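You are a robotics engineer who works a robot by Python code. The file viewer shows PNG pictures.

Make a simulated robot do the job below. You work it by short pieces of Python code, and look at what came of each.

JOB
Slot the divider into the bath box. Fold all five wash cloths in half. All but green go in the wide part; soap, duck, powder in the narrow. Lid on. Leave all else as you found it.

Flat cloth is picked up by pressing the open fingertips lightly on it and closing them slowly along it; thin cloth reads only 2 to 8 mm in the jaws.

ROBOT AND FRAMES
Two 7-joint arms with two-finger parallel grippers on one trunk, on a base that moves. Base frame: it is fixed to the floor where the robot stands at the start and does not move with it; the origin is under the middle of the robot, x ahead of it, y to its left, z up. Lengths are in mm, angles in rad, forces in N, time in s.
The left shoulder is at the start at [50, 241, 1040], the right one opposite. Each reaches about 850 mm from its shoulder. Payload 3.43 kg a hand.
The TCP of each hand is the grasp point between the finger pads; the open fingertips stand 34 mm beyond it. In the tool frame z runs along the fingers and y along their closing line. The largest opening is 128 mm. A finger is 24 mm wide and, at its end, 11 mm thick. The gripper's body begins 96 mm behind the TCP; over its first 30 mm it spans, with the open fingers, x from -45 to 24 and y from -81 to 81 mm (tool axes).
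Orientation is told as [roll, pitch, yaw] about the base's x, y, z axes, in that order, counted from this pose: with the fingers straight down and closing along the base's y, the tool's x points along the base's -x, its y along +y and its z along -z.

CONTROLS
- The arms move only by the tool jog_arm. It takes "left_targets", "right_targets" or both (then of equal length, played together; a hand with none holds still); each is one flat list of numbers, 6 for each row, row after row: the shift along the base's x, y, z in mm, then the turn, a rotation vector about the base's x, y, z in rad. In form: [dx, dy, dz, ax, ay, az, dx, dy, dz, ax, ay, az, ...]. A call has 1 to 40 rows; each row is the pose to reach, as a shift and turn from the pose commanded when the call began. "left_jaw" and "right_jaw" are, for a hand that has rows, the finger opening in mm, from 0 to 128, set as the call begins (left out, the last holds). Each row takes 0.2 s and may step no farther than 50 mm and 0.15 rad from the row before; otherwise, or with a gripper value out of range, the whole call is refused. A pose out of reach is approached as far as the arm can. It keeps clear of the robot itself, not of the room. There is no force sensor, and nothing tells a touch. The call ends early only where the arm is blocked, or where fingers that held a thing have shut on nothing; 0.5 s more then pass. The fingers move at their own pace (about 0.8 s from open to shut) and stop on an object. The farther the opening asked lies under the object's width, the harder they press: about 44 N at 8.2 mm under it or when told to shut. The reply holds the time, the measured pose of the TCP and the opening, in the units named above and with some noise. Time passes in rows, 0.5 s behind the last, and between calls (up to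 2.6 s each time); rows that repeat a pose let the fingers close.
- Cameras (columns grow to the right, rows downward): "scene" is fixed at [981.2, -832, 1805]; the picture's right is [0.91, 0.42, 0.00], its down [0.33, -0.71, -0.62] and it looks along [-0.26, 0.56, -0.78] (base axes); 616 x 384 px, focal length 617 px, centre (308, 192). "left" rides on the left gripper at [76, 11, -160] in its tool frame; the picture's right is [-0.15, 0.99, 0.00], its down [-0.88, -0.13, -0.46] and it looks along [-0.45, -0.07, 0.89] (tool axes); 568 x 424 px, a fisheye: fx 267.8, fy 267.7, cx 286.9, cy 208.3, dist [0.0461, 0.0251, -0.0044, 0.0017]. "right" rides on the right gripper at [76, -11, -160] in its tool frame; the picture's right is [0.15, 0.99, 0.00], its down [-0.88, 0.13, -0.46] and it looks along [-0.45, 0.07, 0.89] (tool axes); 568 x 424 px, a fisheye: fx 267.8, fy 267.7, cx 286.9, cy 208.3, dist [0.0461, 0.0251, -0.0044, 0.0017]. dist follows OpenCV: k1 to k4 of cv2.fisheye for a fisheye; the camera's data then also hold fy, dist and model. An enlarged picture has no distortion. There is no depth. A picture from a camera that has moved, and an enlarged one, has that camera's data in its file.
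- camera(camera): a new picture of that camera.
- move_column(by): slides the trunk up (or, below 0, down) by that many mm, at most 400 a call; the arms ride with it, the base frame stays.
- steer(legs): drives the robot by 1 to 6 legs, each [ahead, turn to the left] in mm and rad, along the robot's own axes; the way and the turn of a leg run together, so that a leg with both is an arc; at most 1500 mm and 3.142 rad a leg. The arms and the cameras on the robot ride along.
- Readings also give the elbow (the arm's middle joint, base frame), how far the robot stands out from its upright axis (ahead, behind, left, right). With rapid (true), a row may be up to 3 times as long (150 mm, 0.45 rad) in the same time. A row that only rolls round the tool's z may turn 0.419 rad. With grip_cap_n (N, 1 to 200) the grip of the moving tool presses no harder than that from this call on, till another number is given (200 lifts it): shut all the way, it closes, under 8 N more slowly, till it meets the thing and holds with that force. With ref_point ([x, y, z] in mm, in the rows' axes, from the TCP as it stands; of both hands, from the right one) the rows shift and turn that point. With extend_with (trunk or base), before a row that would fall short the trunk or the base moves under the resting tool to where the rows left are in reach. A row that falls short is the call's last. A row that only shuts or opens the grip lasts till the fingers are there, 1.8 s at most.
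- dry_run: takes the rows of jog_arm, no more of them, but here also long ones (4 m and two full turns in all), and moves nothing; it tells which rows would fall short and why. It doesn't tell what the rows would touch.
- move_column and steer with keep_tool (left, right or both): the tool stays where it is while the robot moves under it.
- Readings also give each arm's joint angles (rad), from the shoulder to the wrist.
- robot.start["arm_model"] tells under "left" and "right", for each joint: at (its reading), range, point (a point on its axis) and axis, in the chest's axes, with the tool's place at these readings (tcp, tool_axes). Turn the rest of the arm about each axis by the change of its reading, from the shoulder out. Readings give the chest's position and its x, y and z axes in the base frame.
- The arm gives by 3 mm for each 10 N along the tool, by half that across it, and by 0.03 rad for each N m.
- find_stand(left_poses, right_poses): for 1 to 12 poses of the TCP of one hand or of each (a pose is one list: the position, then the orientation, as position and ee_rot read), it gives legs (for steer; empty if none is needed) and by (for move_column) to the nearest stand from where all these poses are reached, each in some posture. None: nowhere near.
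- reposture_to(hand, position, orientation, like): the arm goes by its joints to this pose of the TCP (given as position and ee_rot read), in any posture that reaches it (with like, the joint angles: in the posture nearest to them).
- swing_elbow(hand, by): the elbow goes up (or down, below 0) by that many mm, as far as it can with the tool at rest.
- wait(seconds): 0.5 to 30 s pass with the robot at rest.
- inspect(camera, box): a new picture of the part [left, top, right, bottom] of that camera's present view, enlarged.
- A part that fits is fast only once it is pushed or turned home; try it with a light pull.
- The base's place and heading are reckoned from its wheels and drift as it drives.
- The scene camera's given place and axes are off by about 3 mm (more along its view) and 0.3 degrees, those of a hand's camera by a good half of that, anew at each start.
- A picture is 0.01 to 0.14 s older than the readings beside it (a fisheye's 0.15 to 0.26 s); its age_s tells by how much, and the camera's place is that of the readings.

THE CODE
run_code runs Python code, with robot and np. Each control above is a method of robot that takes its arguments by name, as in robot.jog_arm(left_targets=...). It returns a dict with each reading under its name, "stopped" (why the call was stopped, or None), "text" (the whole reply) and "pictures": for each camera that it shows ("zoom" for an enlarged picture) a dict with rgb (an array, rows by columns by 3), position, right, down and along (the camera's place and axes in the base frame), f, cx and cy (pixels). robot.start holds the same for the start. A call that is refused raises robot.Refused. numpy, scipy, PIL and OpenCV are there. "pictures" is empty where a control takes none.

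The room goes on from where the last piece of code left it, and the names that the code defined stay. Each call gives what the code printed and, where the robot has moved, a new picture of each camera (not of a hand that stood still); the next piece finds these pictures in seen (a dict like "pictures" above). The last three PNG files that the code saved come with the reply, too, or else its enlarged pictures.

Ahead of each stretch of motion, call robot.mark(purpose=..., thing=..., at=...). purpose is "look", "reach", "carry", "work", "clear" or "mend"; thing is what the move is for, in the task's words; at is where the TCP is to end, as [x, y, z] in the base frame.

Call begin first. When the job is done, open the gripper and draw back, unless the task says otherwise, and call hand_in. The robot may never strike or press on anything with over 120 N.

Request:
begin()

```text
The code runs in /workdir/runs/start0.
clock: 0.0
left_position: [413.1, 152.8, 934.9]
left_ee_rot: [0.0, 0.0, 0.002]
left_opening: 128.1
left_joint angles: [1.836, 0.684, -1.471, 1.864, -1.292, 1.763, -1.923]
left_elbow: [293.0, 422.0, 1108.0]
right_position: [327.9, -177.0, 932.0]
right_ee_rot: [0.0, 0.0, 0.0]
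right_opening: 128.1
right_joint angles: [1.923, 0.862, -1.482, 2.201, -1.173, 1.717, -1.765]
right_elbow: [253.0, -464.0, 1117.0]
trunk travel left (down, up): [-211.0, 190.0]
robot x, y, heading: [-2.7, 0.2, 0.006]
stands out: [460.0, 280.0, 480.0, 520.0]
chest position: [-0.0, 0.0, 1040.1]
chest axes: [[1.0, 0.0, 0.0], [0.0, 1.0, 0.0], [0.0, 0.0, 1.0]]
at 0 s; pictures: scene, right, left
```

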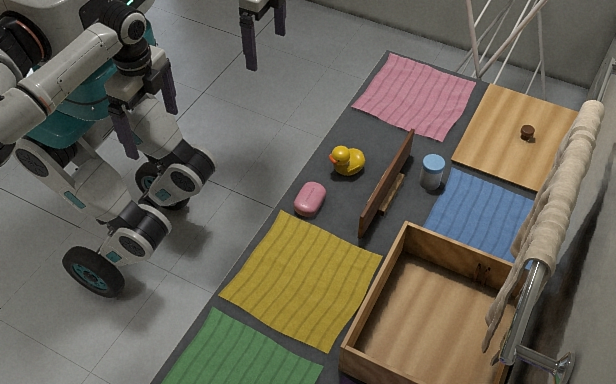

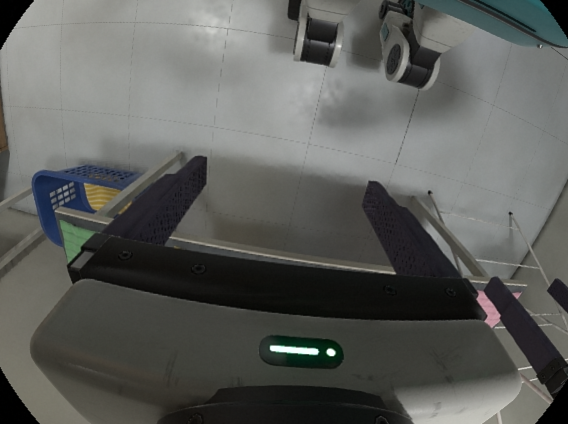

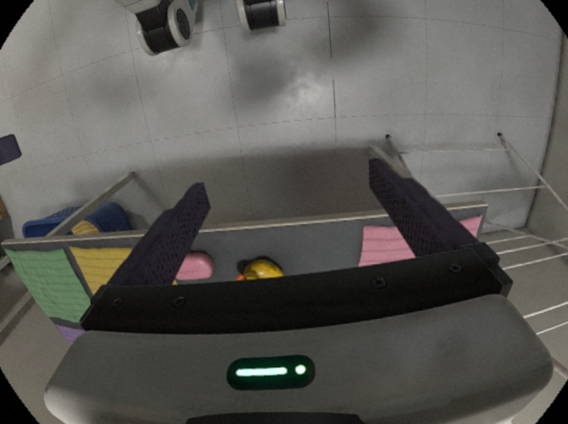

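```python
from PIL import Image
import cv2, json
print({k:(v if k not in('pictures',) else None) for k,v in robot.start.items()})
for k,p in robot.start['pictures'].items():
    print(k,{a:b for a,b in p.items() if a!='rgb'})
def save(p,name):
    Image.fromarray(p['rgb']).save(name)
r=robot.inspect(camera='scene',box=[308,192,616,384]); save(r['pictures']['zoom'],'a.png'); print({a:b for a,b in r['pictures']['zoom'].items() if a!='rgb'}, r['pictures']['zoom']['rgb'].shape)
r=robot.inspect(camera='scene',box=[290,40,616,250]); save(r['pictures']['zoom'],'b.png')
r=robot.inspect(camera='scene',box=[130,180,438,384]); save(r['pictures']['zoom'],'c.png')
```

```text
{'stopped': None, 'text': 'clock: 0.0\nleft_position: [413.1, 152.8, 934.9]\nleft_ee_rot: [0.0, 0.0, 0.002]\nleft_opening: 128.1\nleft_joint angles: [1.836, 0.684, -1.471, 1.864, -1.292, 1.763, -1.923]\nleft_elbow: [293.0, 422.0, 1108.0]\nright_position: [327.9, -177.0, 932.0]\nright_ee_rot: [0.0, 0.0, 0.0]\nright_opening: 128.1\nright_joint angles: [1.923, 0.862, -1.482, 2.201, -1.173, 1.717, -1.765]\nright_elbow: [253.0, -464.0, 1117.0]\ntrunk travel left (down, up): [-211.0, 190.0]\nrobot x, y, heading: [-2.7, 0.2, 0.006]\nstands out: [460.0, 280.0, 480.0, 520.0]\nchest position: [-0.0, 0.0, 1040.1]\nchest axes: [[1.0, 0.0, 0.0], [0.0, 1.0, 0.0], [0.0, 0.0, 1.0]]', 'clock': 0.0, 'left_position': [413.1, 152.8, 934.9], 'left_ee_rot': [0.0, 0.0, 0.002], 'left_opening': 128.1, 'left_joint angles': [1.836, 0.684, -1.471, 1.864, -1.292, 1.763, -1.923], 'left_elbow': [293.0, 422.0, 1108.0], 'right_position': [327.9, -177.0, 932.0], 'right_ee_rot': [0.0, 0.0, 0.0], 'right_opening': 128.1, 'right_joint angles': [1.923, 0.862, -1.482, 2.201, -1.173, 1.717, -1.765], 'right_elbow': [253.0, -464.0, 1117.0], 'trunk travel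 left (down, up)': [-211.0, 190.0], 'robot x, y, heading': [-2.7, 0.2, 0.006], 'stands out': [460.0, 280.0, 480.0, 520.0], 'chest position': [-0.0, 0.0, 1040.1], 'chest axes': [[1.0, 0.0, 0.0], [0.0, 1.0, 0.0], [0.0, 0.0, 1.0]], 'pictures': None, 'arm_model': {'left': {'at': [1.83591, 0.68399, -1.47131, 1.86401, -1.29224, 1.76208, -1.923], 'range': [[-1.15192, 2.96706], [-0.40143, 2.56563], [-2.56563, 2.56563], [0.03491, 2.51327], [-2.86234, 2.86234], [-2.00713, 2.00713], [-3.00197, 3.00197]], 'point': [[50.0, 176.7, 0.0], [50.0, 241.1, 0.0], [119.6, 299.9, 18.9], [293.5, 421.6, 68.2], [343.8, 340.9, 91.9], [413.1, 153.0, 130.8], [413.1, 153.0, 75.8]], 'axis': [[0.0, -1.0, 0.0], [-0.262, 0.0, 0.9651], [-0.748, -0.6319, -0.203], [0.3212, -0.0769, -0.9439], [-0.3399, 0.9209, -0.1908], [0.9382, 0.3462, -0.0003], [0.0, 0.0007, 1.0]], 'slides': [False, False, False, False, False, False, False], 'tcp': [413.1, 152.8, -105.2], 'tool_axes': [[-1.0, -0.0013, 0.0], [-0.0013, 1.0, -0.0007], [0.0, -0.0007, -1.0]]}, 'right': {'at': [1.923, 0.86272, -1.48213, 2.20016, -1.17286, 1.71688, -1.7647], 'range': [[-1.15192, 2.96706], [-0.40143, 2.56563], [-2.56563, 2.56563], [0.03491, 2.51327], [-2.86234, 2.86234], [-2.00713, 2.00713], [-3.00197, 3.00197]], 'point': [[50.0, -176.8, 0.0], [50.0, -241.2, 0.0], [106.8, -311.8, 20.9], [252.8, -463.7, 76.4], [289.0, -375.1, 98.1], [327.7, -177.1, 127.9], [327.8, -177.0, 72.9]], 'axis': [[0.0, -1.0, 0.0], [0.3449, 0.0, -0.9386], [0.6105, -0.7596, 0.2243], [-0.4067, -0.0576, 0.9118], [0.19, 0.9708, 0.1461], [-0.9814, 0.1922, -0.0006], [0.0007, 0.0005, -1.0]], 'slides': [False, False, False, False, False, False, False], 'tcp': [327.9, -177.0, -108.1], 'tool_axes': [[-1.0, -0.0005, -0.0007], [-0.0005, 1.0, 0.0004], [0.0007, 0.0005, -1.0]]}}}
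scene {'position': array([ 981.2, -832. , 1805. ]), 'right': array([0.9055, 0.4243, 0.    ]), 'down': array([ 0.3321, -0.7088, -0.6224]), 'along': array([-0.2641,  0.5636, -0.7827]), 'f': 616.6, 'cx': 308.0, 'cy': 192.0, 'age_s': 0.022}
right {'position': array([ 251.8, -187.2, 1091.3]), 'right': array([-1.486e-01,  9.889e-01,  2.000e-04]), 'down': array([0.8799, 0.1321, 0.4565]), 'along': array([ 0.4514,  0.068 , -0.8898]), 'f': 267.8, 'cx': 286.9, 'cy': 208.3, 'fy': 267.7, 'dist': array([ 0.0461,  0.0251, -0.0044,  0.0017]), 'model': 'fisheye', 'age_s': 0.186}
left {'position': array([ 337.5,  164.4, 1095.3]), 'right': array([ 1.435e-01,  9.896e-01, -8.000e-04]), 'down': array([ 0.8809, -0.1274,  0.4559]), 'along': array([ 0.4511, -0.0661, -0.89  ]), 'f': 267.8, 'cx': 286.9, 'cy': 208.3, 'fy': 267.7, 'dist': array([ 0.0461,  0.0251, -0.0044,  0.0017]), 'model': 'fisheye', 'age_s': 0.237}
{'position': array([ 981.2, -832. , 1805. ]), 'right': array([0.9055, 0.4243, 0.    ]), 'down': array([ 0.3321, -0.7088, -0.6224]), 'along': array([-0.2641,  0.5636, -0.7827]), 'f': 1233.1, 'cx': 0.0, 'cy': 0.0, 'age_s': 0.022} (384, 616, 3)
at 0 s; pictures: a.png, b.png, c.png
```

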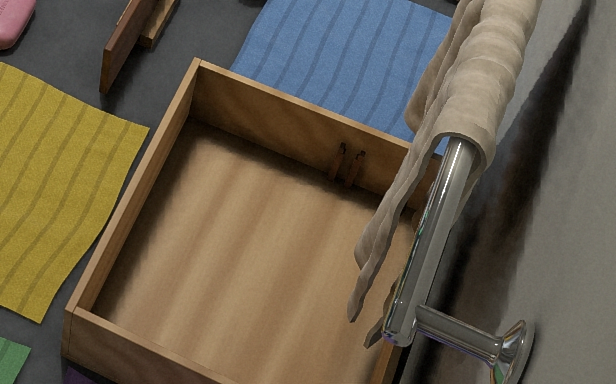

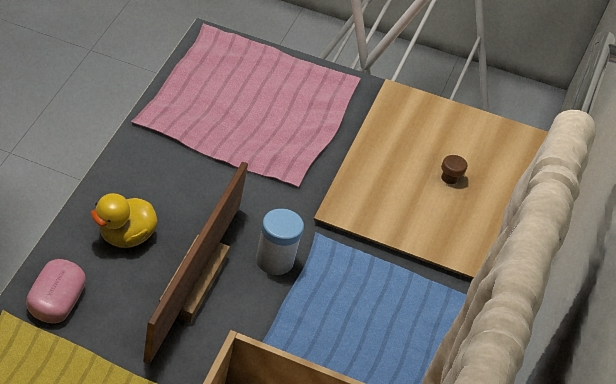

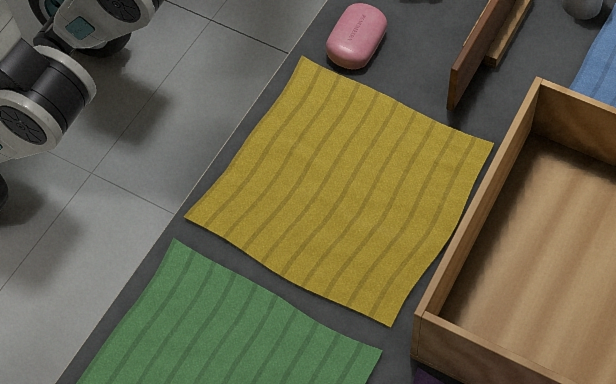

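```python
def ray(p,u,v):
    x=(u-p['cx'])/p['f']; y=(v-p['cy'])/p.get('fy',p['f'])
    if p.get('model')=='fisheye':
        th_d=np.hypot(x,y); th=th_d; k=p['dist']
        for _ in range(20):
            f=th*(1+k[0]*th**2+k[1]*th**4+k[2]*th**6+k[3]*th**8)-th_d
            df=1+3*k[0]*th**2+5*k[1]*th**4+7*k[2]*th**6+9*k[3]*th**8
            th-=f/df
        s=np.sin(th)/th_d if th_d>1e-9 else 1
        d=np.array([x*s,y*s,np.cos(th)])
    else: d=np.array([x,y,1.])
    R=np.array([p['right'],p['down'],p['along']]).T
    w=R@d
    return np.array(p['position'],float), w/np.linalg.norm(w)
def onz(p,u,v,z):
    o,d=ray(p,u,v); return o+d*(z-o[2])/d[2]
def proj(p,X):
    X=np.atleast_2d(np.array(X,float))
    R=np.array([p['right'],p['down'],p['along']])
    c=(X-np.array(p['position']))@R.T
    if p.get('model')=='fisheye':
        r=np.hypot(c[:,0],c[:,1]); th=np.arctan2(r,c[:,2]); k=p['dist']
        td=th*(1+k[0]*th**2+k[1]*th**4+k[2]*th**6+k[3]*th**8)
        s=td/np.maximum(r,1e-9)
        return np.stack([p['cx']+p['f']*c[:,0]*s,p['cy']+p.get('fy',p['f'])*c[:,1]*s],1)
    return np.stack([p['cx']+p['f']*c[:,0]/c[:,2],p['cy']+p.get('fy',p['f'])*c[:,1]/c[:,2]],1)
def tri(*obs):
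    A=np.zeros((3,3));b=np.zeros(3);rs=[]
    for p,u,v in obs:
        o,d=ray(p,u,v);M=np.eye(3)-np.outer(d,d);A+=M;b+=M@o;rs.append((o,M))
    X=np.linalg.solve(A,b)
    return X.round(1),[round(float(np.linalg.norm(M@(X-o))),1) for o,M in rs]
def zoom(cam,box,name=None):
    p=robot.inspect(camera=cam,box=[int(b) for b in box])['pictures']['zoom']
    if name: save(p,name)
    return p
np.set_printoptions(suppress=True,precision=3,linewidth=150)
zl1=zoom('left',[0,210,180,345],'a.png')
zl2=zoom('left',[340,170,520,305],'b.png')
zl3=zoom('left',[160,210,320,330],'c.png')
print({a:b for a,b in zl1.items() if a!='rgb'},zl1['rgb'].shape)
```

```text
{'position': array([ 337.5,  164.4, 1095.3]), 'right': array([ 0.143,  0.99 , -0.001]), 'down': array([ 0.881, -0.127,  0.456]), 'along': array([ 0.451, -0.066, -0.89 ]), 'f': 429.7, 'cx': 747.4, 'cy': 104.2, 'age_s': 0.237} (568, 568, 3)
at 0 s; pictures: a.png, b.png, c.png
```

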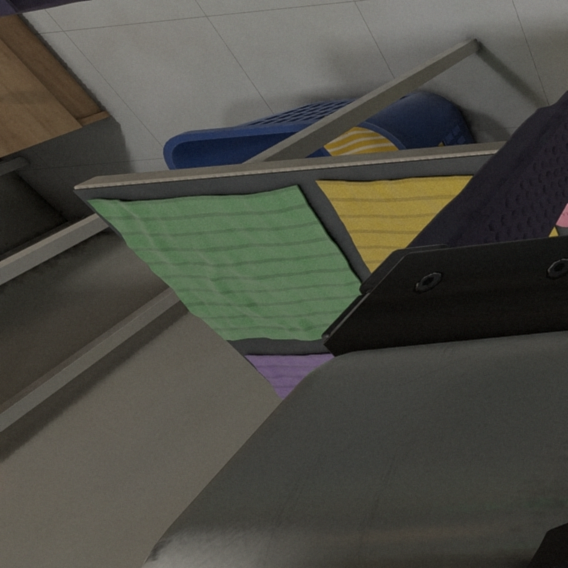

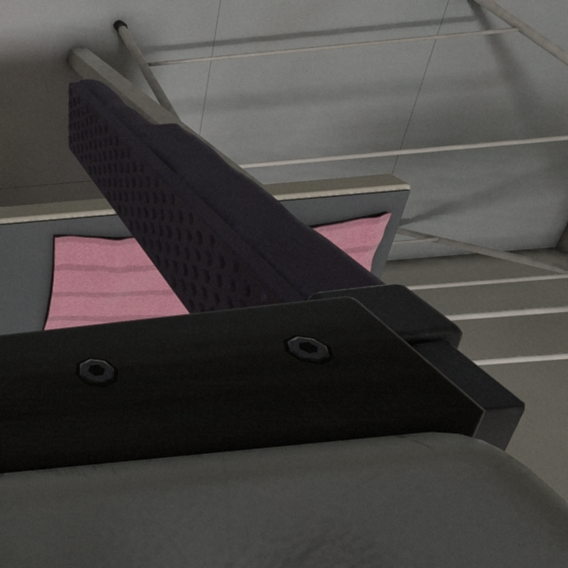

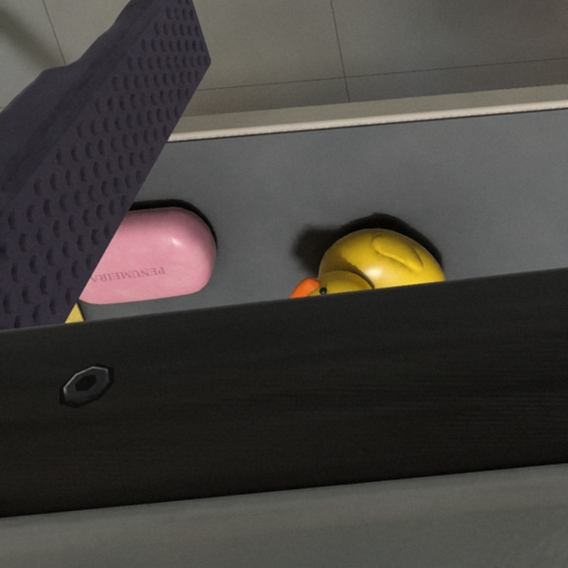

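```python
zs_b=zoom('scene',[290,40,616,250]); zs_c=zoom('scene',[130,180,438,384]); zs_a=zoom('scene',[308,192,616,384])
print(zs_b['rgb'].shape, zs_b['f'],zs_b['cx'],zs_b['cy'])
print('pink near-right',tri((zs_b,133,123),(zl2,55,236)))
print('pink near-left',tri((zs_b,203,25),(zl2,390,213)))
print('table corner',tri((zs_b,197,18),(zl2,410,187)))
print('yellow near-right',tri((zs_c,185,217),(zl1,316,181)))
print('green near-left',tri((zs_c,175,239),(zl1,298,185)))
z1=zoom('scene',[430,230,540,310],'a.png')
z2=zoom('scene',[330,120,460,250],'b.png')
z3=zoom('scene',[440,60,616,200],'c.png')
```

```text
(384, 616, 3) 1127.4 52.8 277.9
pink near-right (array([592.2, 263.9, 699.6]), [0.0, 0.0])
pink near-left (array([606.3, 511.9, 699.3]), [2.8, 2.8])
table corner (array([590.2, 528.3, 693.6]), [1.2, 1.2])
yellow near-right (array([ 560.8, -357. ,  706.4]), [0.4, 0.4])
green near-left (array([ 564. , -383.2,  704.5]), [0.6, 0.6])
at 0 s; pictures: a.png, b.png, c.png
```

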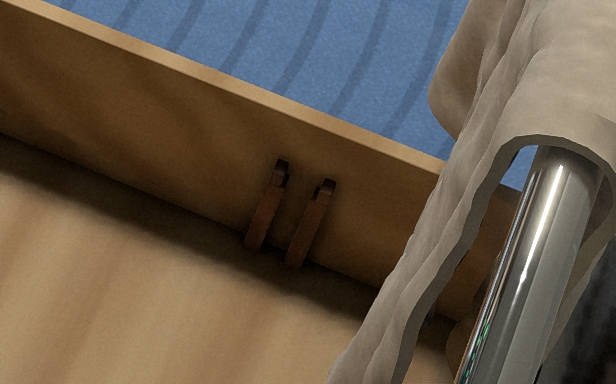

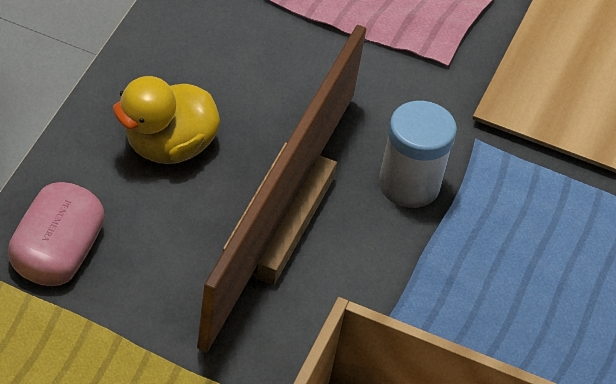

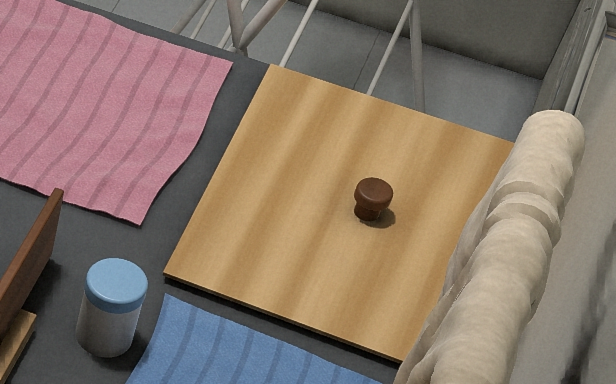

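```python
def ortho(ps,z,xr,yr,s=1.0,name=None,grid=50):
    # image: up = +x, left = +y
    if isinstance(ps,dict): ps=[ps]
    xs=np.arange(xr[1],xr[0],-1/s); ys=np.arange(yr[1],yr[0],-1/s)
    Y,X=np.meshgrid(ys,xs)
    P=np.stack([X.ravel(),Y.ravel(),np.full(X.size,z)],1)
    out=np.zeros(X.shape+(3,),np.uint8)
    for p in ps:
        uv=proj(p,P).astype(np.float32)
        u=uv[:,0].reshape(X.shape);v=uv[:,1].reshape(X.shape)
        im=cv2.remap(p['rgb'],u,v,cv2.INTER_CUBIC)
        h,w=p['rgb'].shape[:2]
        dep=((P-p['position'])@p['along']).reshape(X.shape)
        m=(u>=0)&(u<w-1)&(v>=0)&(v<h-1)&(dep>0)
        out[m]=im[m]
    if grid:
        ov=out.copy()
        for x in range(int(np.ceil(xr[0]/grid))*grid,int(xr[1]),grid):
            r=int(round((xr[1]-x)*s)); cv2.line(ov,(0,r),(out.shape[1],r),(255,255,255),1)
        for y in range(int(np.ceil(yr[0]/grid))*grid,int(yr[1]),grid):
            c=int(round((yr[1]-y)*s)); cv2.line(ov,(c,0),(c,out.shape[0]),(255,255,255),1)
        out=cv2.addWeighted(out,.75,ov,.25,0)
        for x in range(int(np.ceil(xr[0]/grid))*grid,int(xr[1]),grid):
            r=int(round((xr[1]-x)*s)); cv2.putText(out,str(x),(1,r-2),0,.38,(0,255,255),1)
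        for y in range(int(np.ceil(yr[0]/grid))*grid,int(yr[1]),grid):
            c=int(round((yr[1]-y)*s)); cv2.putText(out,str(y),(c+1,10),0,.35,(0,255,255),1)
    if name: Image.fromarray(out).save(name)
    return out
def scene_tiles():
    ps=[]
    for l in range(0,616,154):
        for t in range(0,384,96):
            if l<100: continue
            ps.append(zoom('scene',[max(l-3,0),max(t-2,0),min(l+157,616),min(t+98,384)]))
    return ps
T0=scene_tiles()
ortho([robot.start['pictures']['left'],robot.start['pictures']['scene']]+T0,701,(450,1300),(-750,650),1.0,'a.png');
```

```text
at 0 s; pictures: a.png
```

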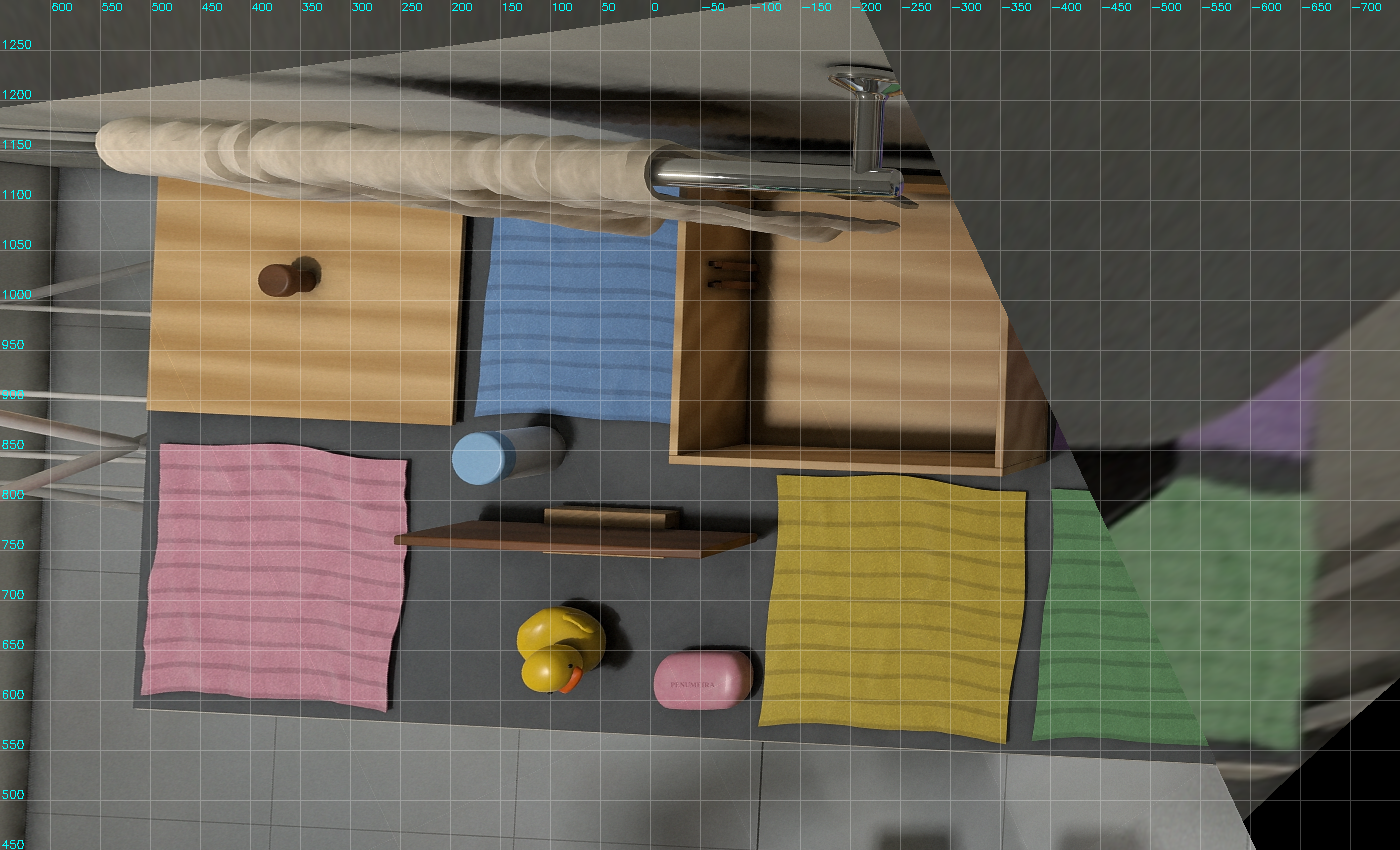

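```python
print('floor corner',onz(z3,543,78,0), onz(z3,420,42,0))
S0=robot.start['pictures']['scene'];L0=robot.start['pictures']['left'];R0=robot.start['pictures']['right']
def vert(p,top,bot,zb=700):
    B=onz(p,*bot,zb); o,d=ray(p,*top)
    t=((B-o)[:2]@d[:2])/(d[:2]@d[:2]); T=o+t*d
    return B.round(1),T.round(1)
print('box near-right corner',vert(zs_a,(65,309),(61,357)))
print('divider right end',vert(z2,(205,285),(197,347)))
print('divider left end',vert(z2,(366,28),(355,102)))
za=zoom('right',[270,0,460,100],'a.png')
zb=zoom('right',[20,140,220,290],'b.png')
zc=zoom('scene',[0,0,308,300],'c.png')
```

```text
floor corner [1229.661 1500.435   -0.   ] [1036.639 1504.097    0.   ]
box near-right corner (array([ 839.9, -396.6,  700. ]), array([ 839.3, -396.8,  804.6]))
divider right end (array([ 758.5, -104.7,  700. ]), array([ 759.2, -104.5,  776.9]))
divider left end (array([783.7, 173.1, 700. ]), array([781.2, 172.6, 785.3]))
at 0 s; pictures: a.png, b.png, c.png
```

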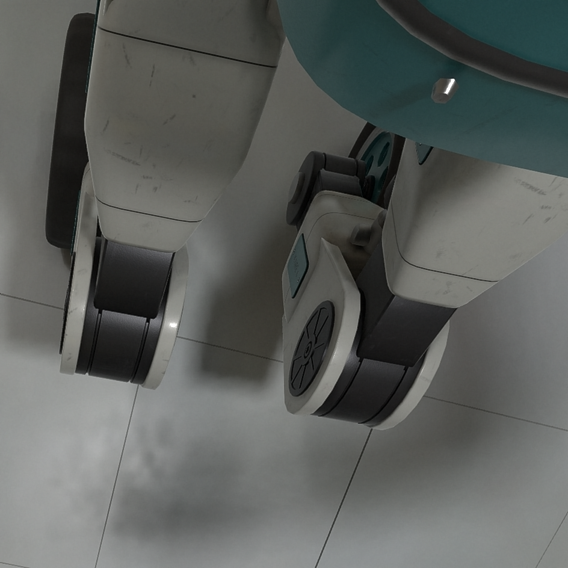

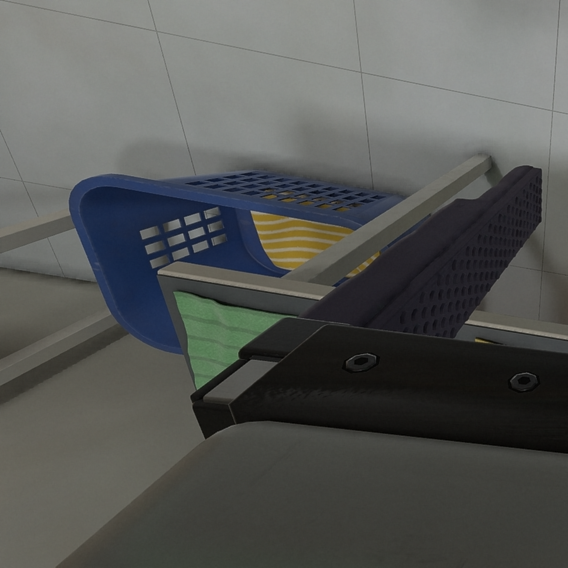

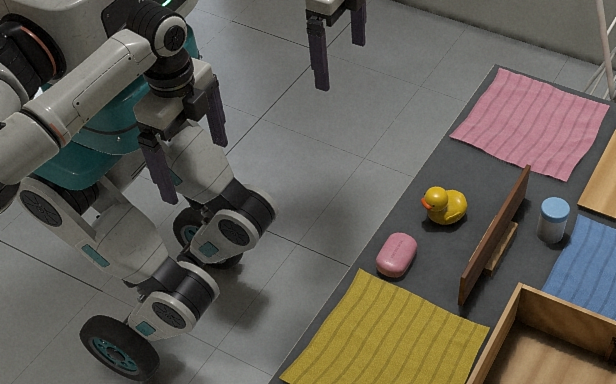

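```python
from scipy.spatial.transform import Rotation as Rot
from scipy.optimize import least_squares
AM=robot.start['arm_model']
R0T=np.diag([-1.,1,-1])
def Rof(rpy): return Rot.from_euler('xyz',rpy).as_matrix()@R0T
def rpyof(R): return Rot.from_matrix(R@R0T.T).as_euler('xyz')
def fk(h,q,pts=False):
    m=AM[h]; R=np.eye(3); t=np.zeros(3); P=[]
    for i in range(7):
        p=np.array(m['point'][i]); a=np.array(m['axis'][i]); a=a/np.linalg.norm(a)
        P.append(R@p+t)
        Ri=Rot.from_rotvec(a*(q[i]-m['at'][i])).as_matrix()
        t=t+R@(p-Ri@p); R=R@Ri
    pos=R@np.array(m['tcp'])+t; Rt=R@np.array(m['tool_axes']).T
    return (pos,Rt,np.array(P)) if pts else (pos,Rt)
def ik(h,pos,R,base=(0,0,0,1040),q0=None,marg=0.05,n=1):
    Rb=Rot.from_euler('z',base[2]).as_matrix(); o=np.array([base[0],base[1],base[3]])
    pl=Rb.T@(np.array(pos)-o); Rl=Rb.T@R
    rg=np.array(AM[h]['range']); lo=rg[:,0]+marg; hi=rg[:,1]-marg
    best=None; rs=np.random.RandomState(0)
    for k in range(n):
        qs=np.clip(np.array(AM[h]['at'] if q0 is None else q0) if k==0 else rs.uniform(lo,hi),lo+1e-3,hi-1e-3)
        def f(q):
            p,Rr=fk(h,q); return np.r_[(p-pl),200*Rot.from_matrix(Rr@Rl.T).as_rotvec(),0.3*(q-qs)]
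        s=least_squares(f,qs,bounds=(lo,hi),max_nfev=60)
        e=np.linalg.norm(s.fun[:6])
        if best is None or e<best[1]-0.5: best=(s.x,e)
    return best
print('knee R',tri((zc,205,283),(za,118,375)))
print('trunk bolt', proj(za,[[120,0,700],[130,0,750],[100,0,800]]))
zd=zoom('scene',[0,40,160,180],'a.png')
ze=zoom('left',[100,0,320,80],'b.png')
zf=zoom('right',[360,0,568,100],'c.png')
for yaw in (1.57,-1.57):
    r=robot.find_stand(right_poses=[[1022,-240,770,0,0,yaw],[1022,-240,890,0,0,yaw]]); print(r['text'])
    r=robot.find_stand(left_poses=[[1022,-240,770,0,0,yaw],[1022,-240,890,0,0,yaw]]); print(r['text'])
```

```text
knee R (array([ 202.9, -121. ,  451.8]), [3.9, 3.9])
trunk bolt [[438.679 201.955]
 [495.761 192.684]
 [637.451  31.286]]
legs: [[0.0, -0.464], [335.4, 0.0], [0.0, 1.511]]
by: 0.0
legs: [[0.0, -0.785], [424.3, 0.0], [0.0, -0.262]]
by: 0.0
legs: [[0.0, -0.464], [335.4, 0.0], [0.0, 1.511]]
by: 0.0
legs: [[0.0, -0.785], [424.3, 0.0], [0.0, -0.262]]
by: 0.0
at 0 s; pictures: scene, a.png, b.png, c.png
```

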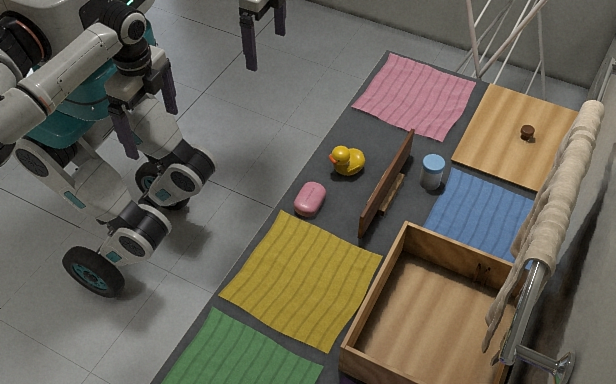

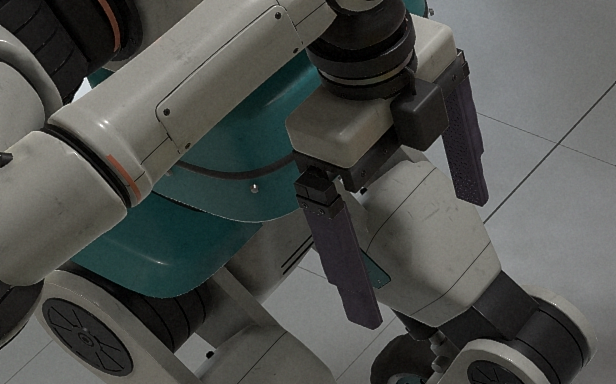

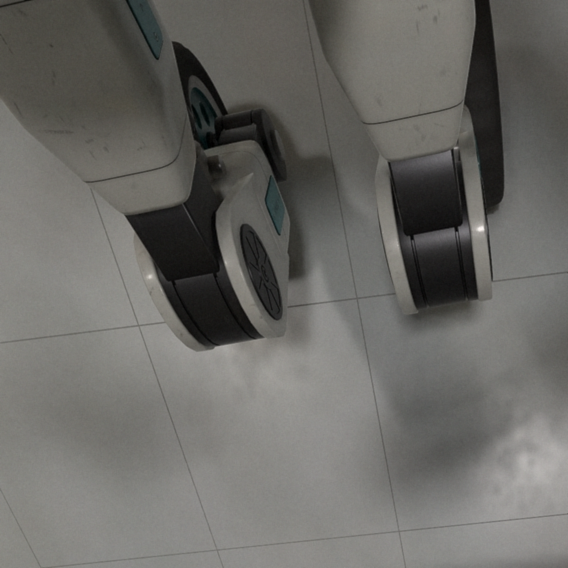

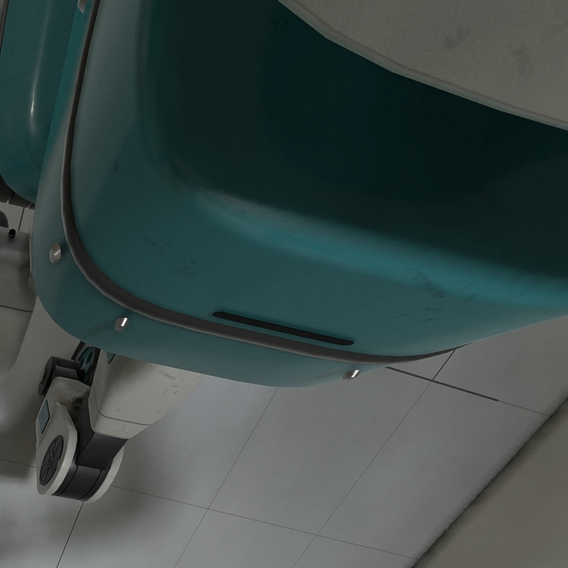

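```python
for b in [(55,254),(122,323),(353,375)]:
    print(b,tri((zd,255,188),(zf,*b)))
print('table leg foot R',tri((zb,487,160),(zl1,475,43)))
print('table leg foot R floor',onz(zb,487,160,10),onz(zl1,475,43,10))
print('table leg foot L floor',onz(zl2,78,55,10))
print('basket corner',tri((zb,80,182),(zl1,170,140)))
print('basket bottom',onz(zb,400,198,0),onz(zl1,455,105,0))
print('table corner R',tri((zb,158,274),(zl1,76,188)), 'green corner',tri((zb,174,292),(zl1,88,200)))
for uv in [(55,254),(122,323),(353,375)]:
    print([onz(zf,*uv,z).round() for z in (800,850,880)])
```

```text
(55, 254) (array([ 122. , -127.5,  843.6]), [0.8, 0.8])
(122, 323) (array([127.7, -99.8, 838.4]), [26.2, 26.2])
(353, 375) (array([ 286.1, -250.9, 1087.5]), [50.9, 50.9])
table leg foot R (array([ 600.9, -593.7,   23.8]), [0.1, 0.1])
table leg foot R floor [ 605.311 -598.934   10.   ] [ 604.348 -603.492   10.   ]
table leg foot L floor [654.045 483.199  10.   ]
basket corner (array([  659.6, -1193.7,   275.6]), [2.6, 2.6])
basket bottom [ 731.027 -808.93     0.   ] [ 775.188 -747.4      0.   ]
table corner R (array([ 531. , -635.1,  703.3]), [1.8, 1.8]) green corner (array([ 543.3, -618.3,  711.6]), [2.3, 2.3])
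[array([ 100., -117.,  800.]), array([ 126., -129.,  850.]), array([ 142., -136.,  880.])]
[array([123., -60., 800.]), array([146., -82., 850.]), array([159., -95., 880.])]
[array([124., 118., 800.]), array([146.,  66., 850.]), array([159.,  35., 880.])]
at 0 s; pictures: none, as the robot has not moved
```

```python
def ony(p,u,v,y):
    o,d=ray(p,u,v); return o+d*(y-o[1])/d[1]
def onx(p,u,v,x):
    o,d=ray(p,u,v); return o+d*(x-o[0])/d[0]
zg=zoom('scene',[0,90,240,300],'a.png')
print('thigh seam',tri((zd,470,305),(za,440,0)))
for y in (-150,-180,-210):
    print(y,'hip',ony(zd,85,335,y).round(),'knee',ony(zc,168,312,y).round(),'wheel',ony(zc,115,352,y).round())
print('pelvis corner', [ony(zd,190,295,y).round() for y in (-100,-130)], [ony(zd,260,228,y).round() for y in (0,-50)])
print('left thigh seam', tri((zd,495,268),(ze,468,105)), tri((zd,425,318),(ze,362,123)))
print('left knee hub', tri((zc,232,228),(za,310,350)))
```

```text
thigh seam (array([  7.4,  92. , 451.4]), [81.7, 81.7])
-150 hip [-169. -150.  545.] knee [  97. -150.  316.] wheel [-176. -150.  -53.]
-180 hip [-119. -180.  600.] knee [ 136. -180.  382.] wheel [-125. -180.   29.]
-210 hip [ -68. -210.  656.] knee [ 175. -210.  447.] wheel [ -74. -210.  111.]
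pelvis corner [array([ -57., -100.,  606.]), array([ -14., -130.,  655.])] [array([-49.,   0., 609.]), array([ 13., -50., 681.])]
left thigh seam (array([ 69.6, 181.1, 434.7]), [6.1, 6.1]) (array([ 60.8,  77.9, 446.2]), [4.4, 4.4])
left knee hub (array([146.7,  66.2, 403.3]), [0.3, 0.3])
at 0 s; pictures: a.png
```

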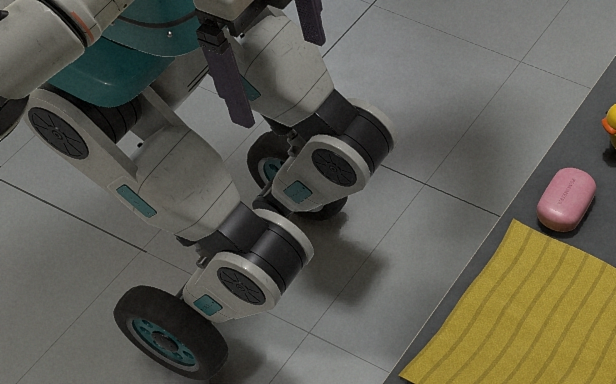

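```python
ST={}
def upd(r,show=True):
    for k,v in r.items():
        if k not in('pictures','text'): ST[k]=v
    if show:
        print('stopped:',r['stopped'],'| t',r.get('clock'))
        for h in('left','right'):
            if h+'_position' in r: print(h,r[h+'_position'],r[h+'_ee_rot'],'open',r[h+'_opening'],'q',r.get(h+'_joint angles'),'elb',r.get(h+'_elbow'))
        print('base',r.get('robot x, y, heading'),'chest',r.get('chest position'))
    return r
robot.mark(purpose='reach',thing='divider',at=[771,35,765])
r=upd(robot.steer(legs=[[415,0]])); print(r['text'])
```

```text
stopped: None | t 2.8
left [822.6, 152.8, 934.7] [0.0, 0.0, 0.009] open 128.1 q [1.836, 0.684, -1.471, 1.864, -1.292, 1.763, -1.923] elb [701.0, 421.0, 1108.0]
right [740.1, -177.5, 931.9] [0.0, 0.0, 0.009] open 128.1 q [1.923, 0.862, -1.482, 2.201, -1.173, 1.717, -1.765] elb [667.0, -465.0, 1117.0]
base [410.2, -6.7, 0.009] chest [410.8, -3.4, 1040.1]
clock: 2.8
left_position: [822.6, 152.8, 934.7]
left_ee_rot: [0.0, 0.0, 0.009]
left_opening: 128.1
left_joint angles: [1.836, 0.684, -1.471, 1.864, -1.292, 1.763, -1.923]
left_elbow: [701.0, 421.0, 1108.0]
right_position: [740.1, -177.5, 931.9]
right_ee_rot: [0.0, 0.0, 0.009]
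right_opening: 128.1
right_joint angles: [1.923, 0.862, -1.482, 2.201, -1.173, 1.717, -1.765]
right_elbow: [667.0, -465.0, 1117.0]
trunk travel left (down, up): [-211.0, 190.0]
robot x, y, heading: [410.2, -6.7, 0.009]
stands out: [460.0, 280.0, 480.0, 520.0]
chest position: [410.8, -3.4, 1040.1]
chest axes: [[1.0, 0.0084, -0.0002], [-0.0084, 1.0, 0.0], [0.0002, 0.0, 1.0]]
at 3 s; pictures: scene, right, left
```

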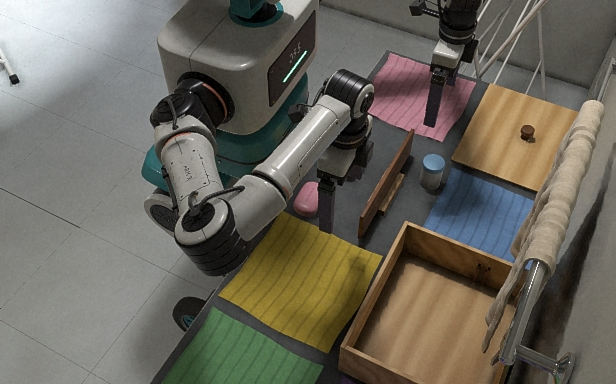

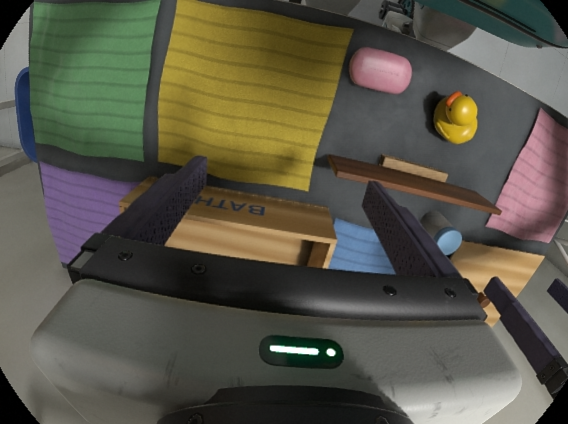

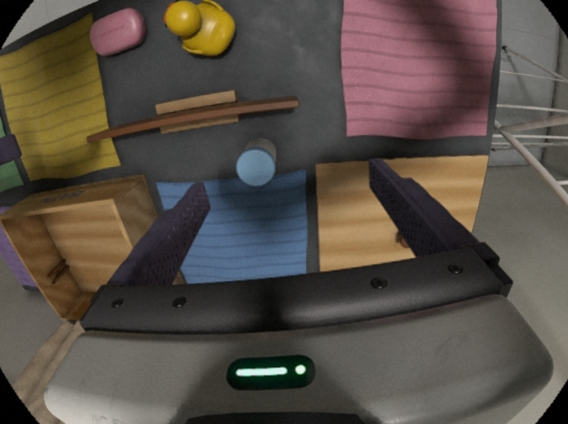

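```python
L1=seen['left'];R1=seen['right'];S1=seen['scene']
a1=zoom('left',[0,220,130,420],'a.png')
a2=zoom('left',[70,40,320,200],'b.png')
a3=zoom('right',[310,110,520,260],'c.png')
```

```text
at 3 s; pictures: a.png, b.png, c.png
```

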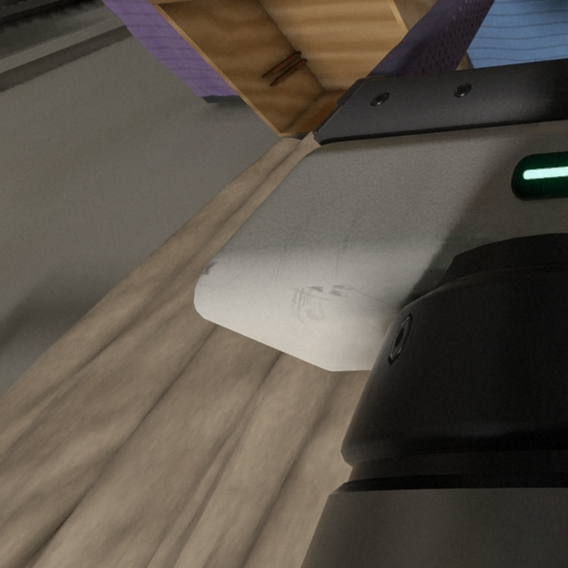

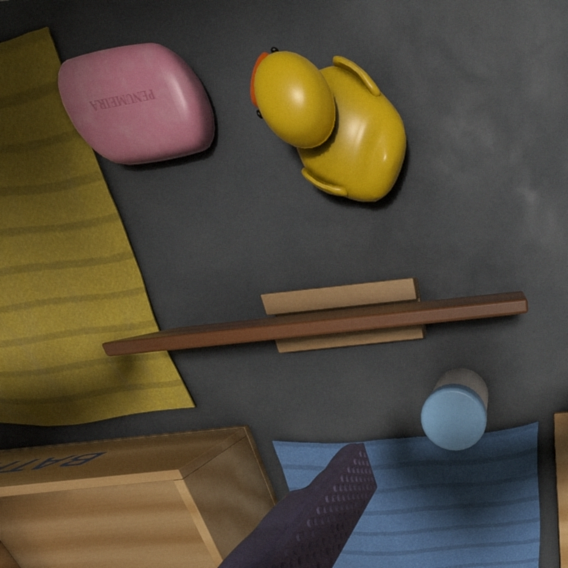

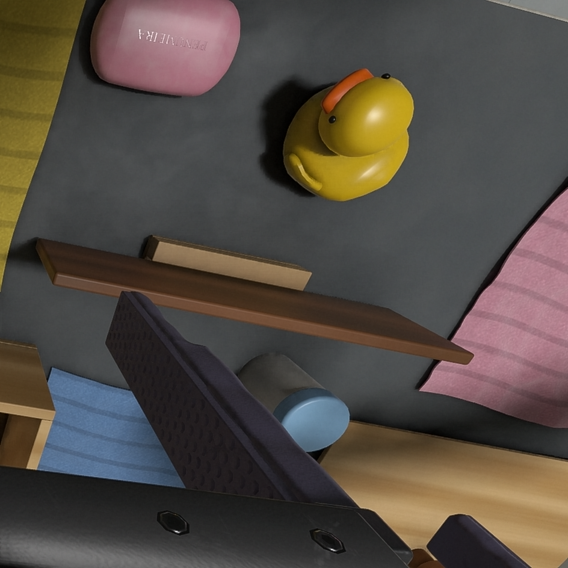

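```python
print('div right end near-top',tri((a2,103,344),(a3,57,273)),' far-top',tri((a2,107,356),(a3,53,284)))
print('div left end near-top',tri((a2,527,301),(a3,473,354)),' far-top',tri((a2,527,312),(a3,467,364)))
print('powder top',tri((a2,454,418),(a3,317,421)))
print('duck head',tri((a2,294,99),(a3,367,116)))
print('pink far right corner',tri((L1,347,136),(a3,419,390)))
print('blue near right',tri((a2,273,441),(a3,52,368)))
print('towel corner front',tri((zs_a,352,322),(a1,283,137)),tri((zs_a,368,346),(a1,283,137)),tri((zs_a,352,322),(a1,312,133)),tri((zs_a,368,346),(a1,312,133)))
print('with scene: powder',tri((a2,454,418),(a3,317,421),(z2,423,124)), tri((a2,454,418),(z2,423,124)))
b1=zoom('left',[40,250,100,335],'a.png')
b2=zoom('scene',[470,240,560,384],'b.png')
b3=zoom('right',[100,160,350,290],'c.png')
```

```text
div right end near-top (array([ 759.4, -110.5,  787. ]), [0.5, 0.5])  far-top (array([ 766.7, -111.4,  787.6]), [0.9, 0.9])
div left end near-top (array([771.8, 174.1, 782.9]), [0.4, 0.4])  far-top (array([778.6, 173.2, 784.2]), [0.1, 0.1])
powder top (array([846.5, 110.2, 769.6]), [1.3, 1.3])
duck head (array([646.7,  50.9, 757.5]), [0.7, 0.7])
pink far right corner (array([837.5, 241. , 705. ]), [0.2, 0.2])
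blue near right (array([866.4, -73.3, 704.9]), [0.5, 0.5])
towel corner front (array([1063.5, -322.8,  841.2]), [0.4, 0.4]) (array([1077.5, -336.6,  834.3]), [4.9, 4.9]) (array([1073.2, -307.3,  822. ]), [8.7, 8.7]) (array([1087.9, -320.9,  814.3]), [4.4, 4.4])
with scene: powder (array([848. , 110.9, 768.3]), [1.3, 2.2, 2.0]) (array([849. , 110.1, 769.2]), [1.1, 1.1])
at 3 s; pictures: a.png, b.png, c.png
```

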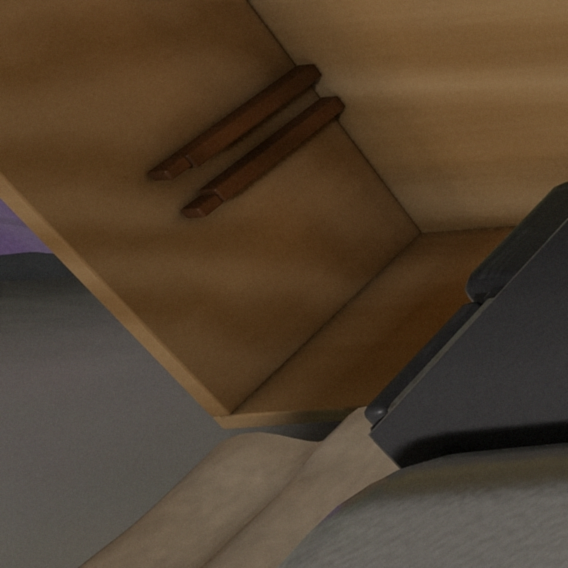

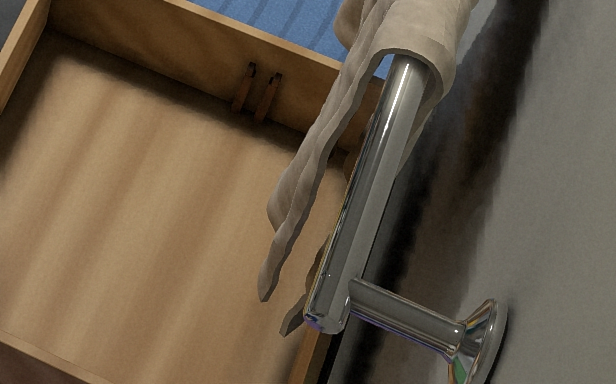

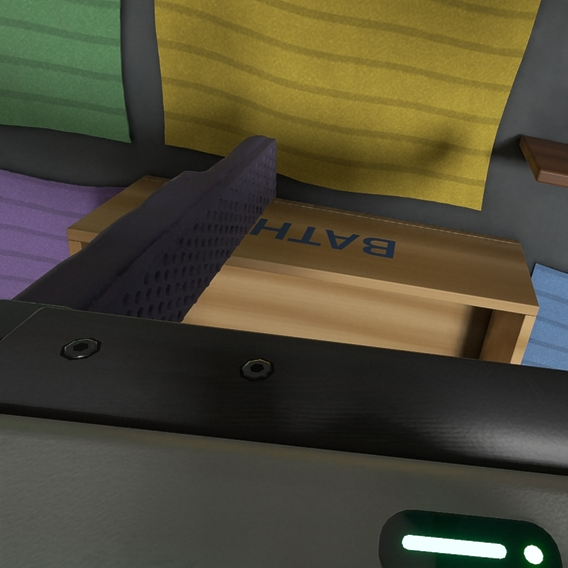

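```python
c1=zoom('left',[0,165,170,300],'a.png')
c2=zoom('right',[290,190,360,260],'b.png')
c3=zoom('scene',[330,210,450,384],'c.png')
```

```text
at 3 s; pictures: a.png, b.png, c.png
```

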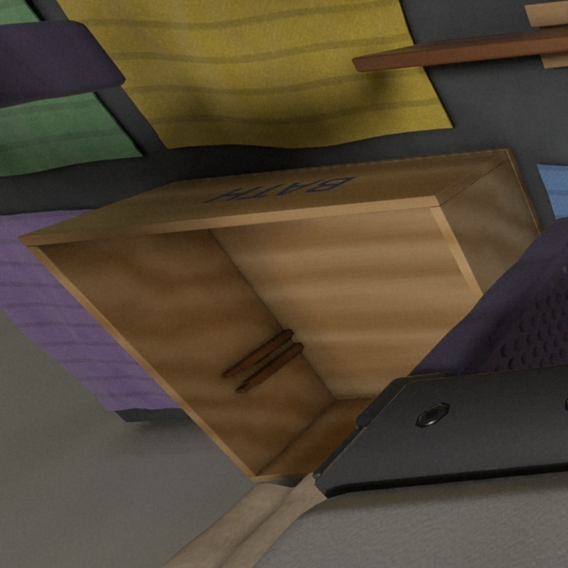

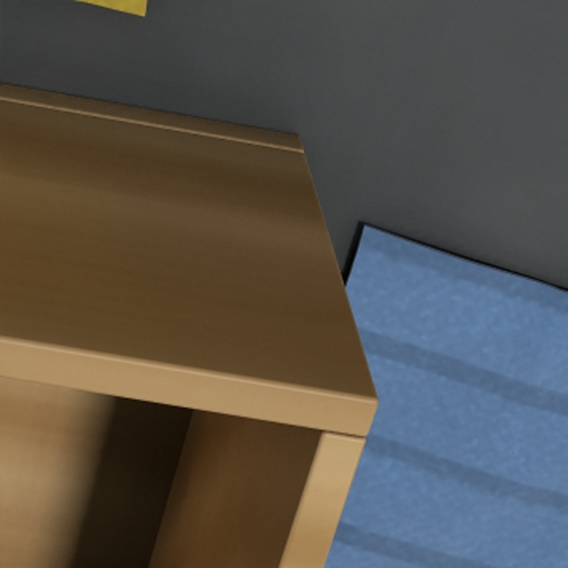

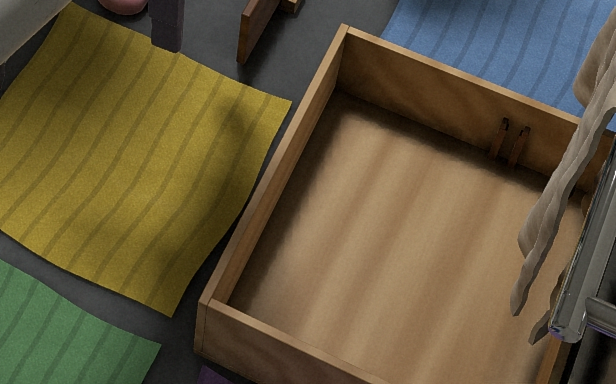

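```python
print('NL outer top',tri((c1,437,197),(c2,378,400)),'scene',tri((c1,437,197),(c2,378,400),(c3,342,24)))
print('NL bottom',tri((c1,509,148),(c2,298,134)))
print('NR outer top',tri((c1,17,237),(b3,67,228)),'scene',tri((c1,17,237),(b3,67,228),(c3,198,302)))
zt=804
for n,uv in dict(NL=(437,197),NR=(17,237),NRin=(36,246),FRin=(256,475),FRout=(251,482),NLin=(431,208)).items(): print(n,onz(c1,*uv,zt).round(1))
print('FRin b1',onz(b1,230,414,zt))
print('floor FR', [onz(b1,421,233,z).round(1) for z in (705,708,712)],'floor NR',[onz(c1,209,229,z).round(1) for z in (705,708,712)])
for n,uv in dict(r1b=(318,78),r2b=(342,108)).items(): print(n,onz(b1,*uv,707).round(1))
print('scene NL, NR',onz(c3,342,24,zt),onz(c3,198,302,zt))
for n,uv in dict(l1b=(252,248),l2b=(294,266)).items(): print(n,onz(z1,*uv,707).round(1))
for n,uv in dict(l1t=(282,162),l2t=(330,181)).items(): print(n,ony(z1,*uv,-103).round(1))
for n,uv in dict(r1t=(155,175),r2t=(190,212)).items(): print(n,ony(b1,*uv,-402).round(1))
```

```text
NL outer top (array([849.6, -91.3, 799.5]), [1.5, 1.5]) scene (array([850. , -91.5, 799. ]), [1.4, 1.7, 0.5])
NL bottom (array([848.1, -92. , 704.2]), [1.5, 1.5])
NR outer top (array([ 837.1, -390. ,  803.6]), [2.2, 2.2]) scene (array([ 838.6, -394.4,  800. ]), [2.6, 2.8, 1.1])
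NL [849.5 -88.4 804. ]
NR [ 839.1 -392.1  804. ]
NRin [ 847.4 -385.1  804. ]
FRin [1098.2 -390.6  804. ]
FRout [1107.1 -401.9  804. ]
NLin [856.7 -96.2 804. ]
FRin b1 [1099.034 -391.495  804.   ]
floor FR [array([1107.8, -405.2,  705. ]), array([1105. , -400.9,  708. ]), array([1101.3, -395. ,  712. ])] floor NR [array([ 886.8, -397.9,  705. ]), array([ 885.7, -393.6,  708. ]), array([ 884.3, -387.8,  712. ])]
r1b [1012.  -393.9  707. ]
r2b [1029.2 -393.6  707. ]
scene NL, NR [851.145 -95.328 804.   ] [ 838.933 -397.331  804.   ]
l1b [1015.2 -109.9  707. ]
l2b [1033.6 -110.8  707. ]
l1t [1013.5 -103.   764.6]
l2t [1033.7 -103.   763.8]
r1t [1008.5 -402.   765.5]
r2t [1028.9 -402.   765.1]
at 3 s; pictures: none, as the robot has not moved
```

```python
from scipy.spatial.transform import Slerp
from scipy.interpolate import PchipInterpolator
CMD={}
def sync(hs=('left','right')):
    for h in hs: CMD[h]=(np.array(ST[h+'_position'],float),Rof(ST[h+'_ee_rot']))
sync()
def Rz(a): return Rot.from_euler('z',a).as_matrix()
def Rx(a): return Rot.from_euler('x',a).as_matrix()
def Ry(a): return Rot.from_euler('y',a).as_matrix()
TY=-0.044
def ori(yaw,side=0,fwd=0,ty=None):
    # yaw about z; side>0: fingers point to +y ; fwd>0: fingers point to +x (table axes), degrees
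    return Rz(TY if ty is None else ty)@Ry(-np.radians(fwd))@Rx(np.radians(side))@Rz(np.radians(yaw))@R0T
def dense(h,wps,m=60):
    P=[CMD[h][0]]; Rs=[CMD[h][1]]
    for w in wps:
        P.append(np.array(w[0],float) if w[0] is not None else P[-1]); Rs.append(w[1] if w[1] is not None else Rs[-1])
    return np.array(P),Rs
def plan(L=None,R=None,v=40,w=0.13,smooth=True,ease=True):
    W={h:x for h,x in(('left',L),('right',R)) if x}
    n=max(len(x) for x in W.values())
    D={h:dense(h,x+[(None,None)]*(n-len(x))) for h,x in W.items()}
    vs=np.broadcast_to(v,n)
    seg=np.zeros(n)
    for h,(P,Rs) in D.items():
        for i in range(n):
            seg[i]=max(seg[i],np.linalg.norm(P[i+1]-P[i])/vs[i],Rot.from_matrix(Rs[i+1]@Rs[i].T).magnitude()/w,1e-3)
    t=np.r_[0,np.cumsum(seg)]
    N=max(1,int(np.ceil(t[-1]-1e-6)))
    while True:
        if ease and N>=3:
            st=np.ones(N+1); st[0]=.55; st[-1]=.45; ts=np.cumsum(st)/st.sum()*t[-1]
        else: ts=np.arange(1,N+1)/N*t[-1]
        ts=np.minimum(ts,t[-1]); out={}; ok=True
        for h,(P,Rs) in D.items():
            pos=PchipInterpolator(t,P)(ts) if smooth and n>1 else np.stack([np.interp(ts,t,P[:,k]) for k in range(3)],1)
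            rr=Slerp(t,Rot.from_matrix(Rs))(ts)
            pp=np.vstack([P[0],pos]); 
            if np.linalg.norm(np.diff(pp,axis=0),axis=1).max()>49: ok=False
            r2=Rot.from_matrix(np.concatenate([[Rs[0]],rr.as_matrix()]))
            if (r2[1:]*r2[:-1].inv()).magnitude().max()>0.147: ok=False
            out[h]=(pos,rr.as_matrix())
        if ok: return out
        N+=1
def rows(h,pos,Rs):
    p0,R0_=CMD[h]
    return [float(x) for p,R in zip(pos,Rs) for x in np.r_[p-p0,Rot.from_matrix(R@R0_.T).as_rotvec()]]
def play(pl,lj=None,rj=None,show=True,**kw):
    a={h+'_targets':rows(h,*pl[h]) for h in pl}
    if lj is not None: a['left_jaw']=lj
    if rj is not None: a['right_jaw']=rj
    r=upd(robot.jog_arm(**a,**kw),show)
    for h in pl: CMD[h]=(pl[h][0][-1].copy(),pl[h][1][-1].copy())
    if r['stopped']:
        print('STOPPED',r['text']); sync(list(pl))
    else:
        for h in pl:
            e=np.array(r[h+'_position'])-CMD[h][0]; er=Rot.from_matrix(Rof(r[h+'_ee_rot'])@CMD[h][1].T).as_rotvec()
            if show: print(h,'err',e.round(1),er.round(3),'rows',len(pl[h][0]))
    return r
def move(L=None,R=None,lj=None,rj=None,v=40,w=0.13,smooth=True,ease=True,show=True,**kw):
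    return play(plan(L,R,v,w,smooth,ease),lj,rj,show,**kw)
def dry(L=None,R=None,**kw):
    pl=plan(L,R,**kw); r=robot.dry_run(**{h+'_targets':rows(h,*pl[h]) for h in pl}); print(len(list(pl.values())[0][0]),'rows:',r['text']); return pl
def drive(legs,**kw):
    r=upd(robot.steer(legs=legs,**kw)); sync(); return r
Rd=ori(-90,side=50)
print(Rd.round(2))
for bx in (410,450):
  q=None
  for p in ([765,-46,778],[765,-46,890],[1012,-325,890],[1012,-325,779]):
    q,e=ik('right',p,Rd,(bx,-4,0,1040),q0=q); print(bx,p,q.round(2),round(e,1))
```

```text
[[ 0.03  1.    0.03]
 [ 0.64 -0.04  0.77]
 [ 0.77  0.   -0.64]]
410 [765, -46, 778] [ 1.32  1.   -1.69  2.18 -1.43  0.58 -0.58] 0.0
410 [765, -46, 890] [ 1.55  1.04 -1.54  2.26 -1.23  0.77 -0.45] 0.0
410 [1012, -325, 890] [ 1.51  0.66 -1.31  0.46 -0.92  1.74 -1.64] 0.0
410 [1012, -325, 779] [ 1.36  0.5  -1.32  0.13 -0.92  1.71 -1.92] 1.1
450 [765, -46, 778] [ 1.21  1.06 -1.62  2.32 -1.63  0.59 -0.43] 0.0
450 [765, -46, 890] [ 1.45  1.09 -1.43  2.4  -1.35  0.79 -0.31] 0.0
450 [1012, -325, 890] [ 1.4   0.9  -1.2   0.89 -0.93  1.64 -1.48] 0.0
450 [1012, -325, 779] [ 1.21  0.84 -1.22  0.8  -0.92  1.52 -1.68] 0.0
at 3 s; pictures: none, as the robot has not moved
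```

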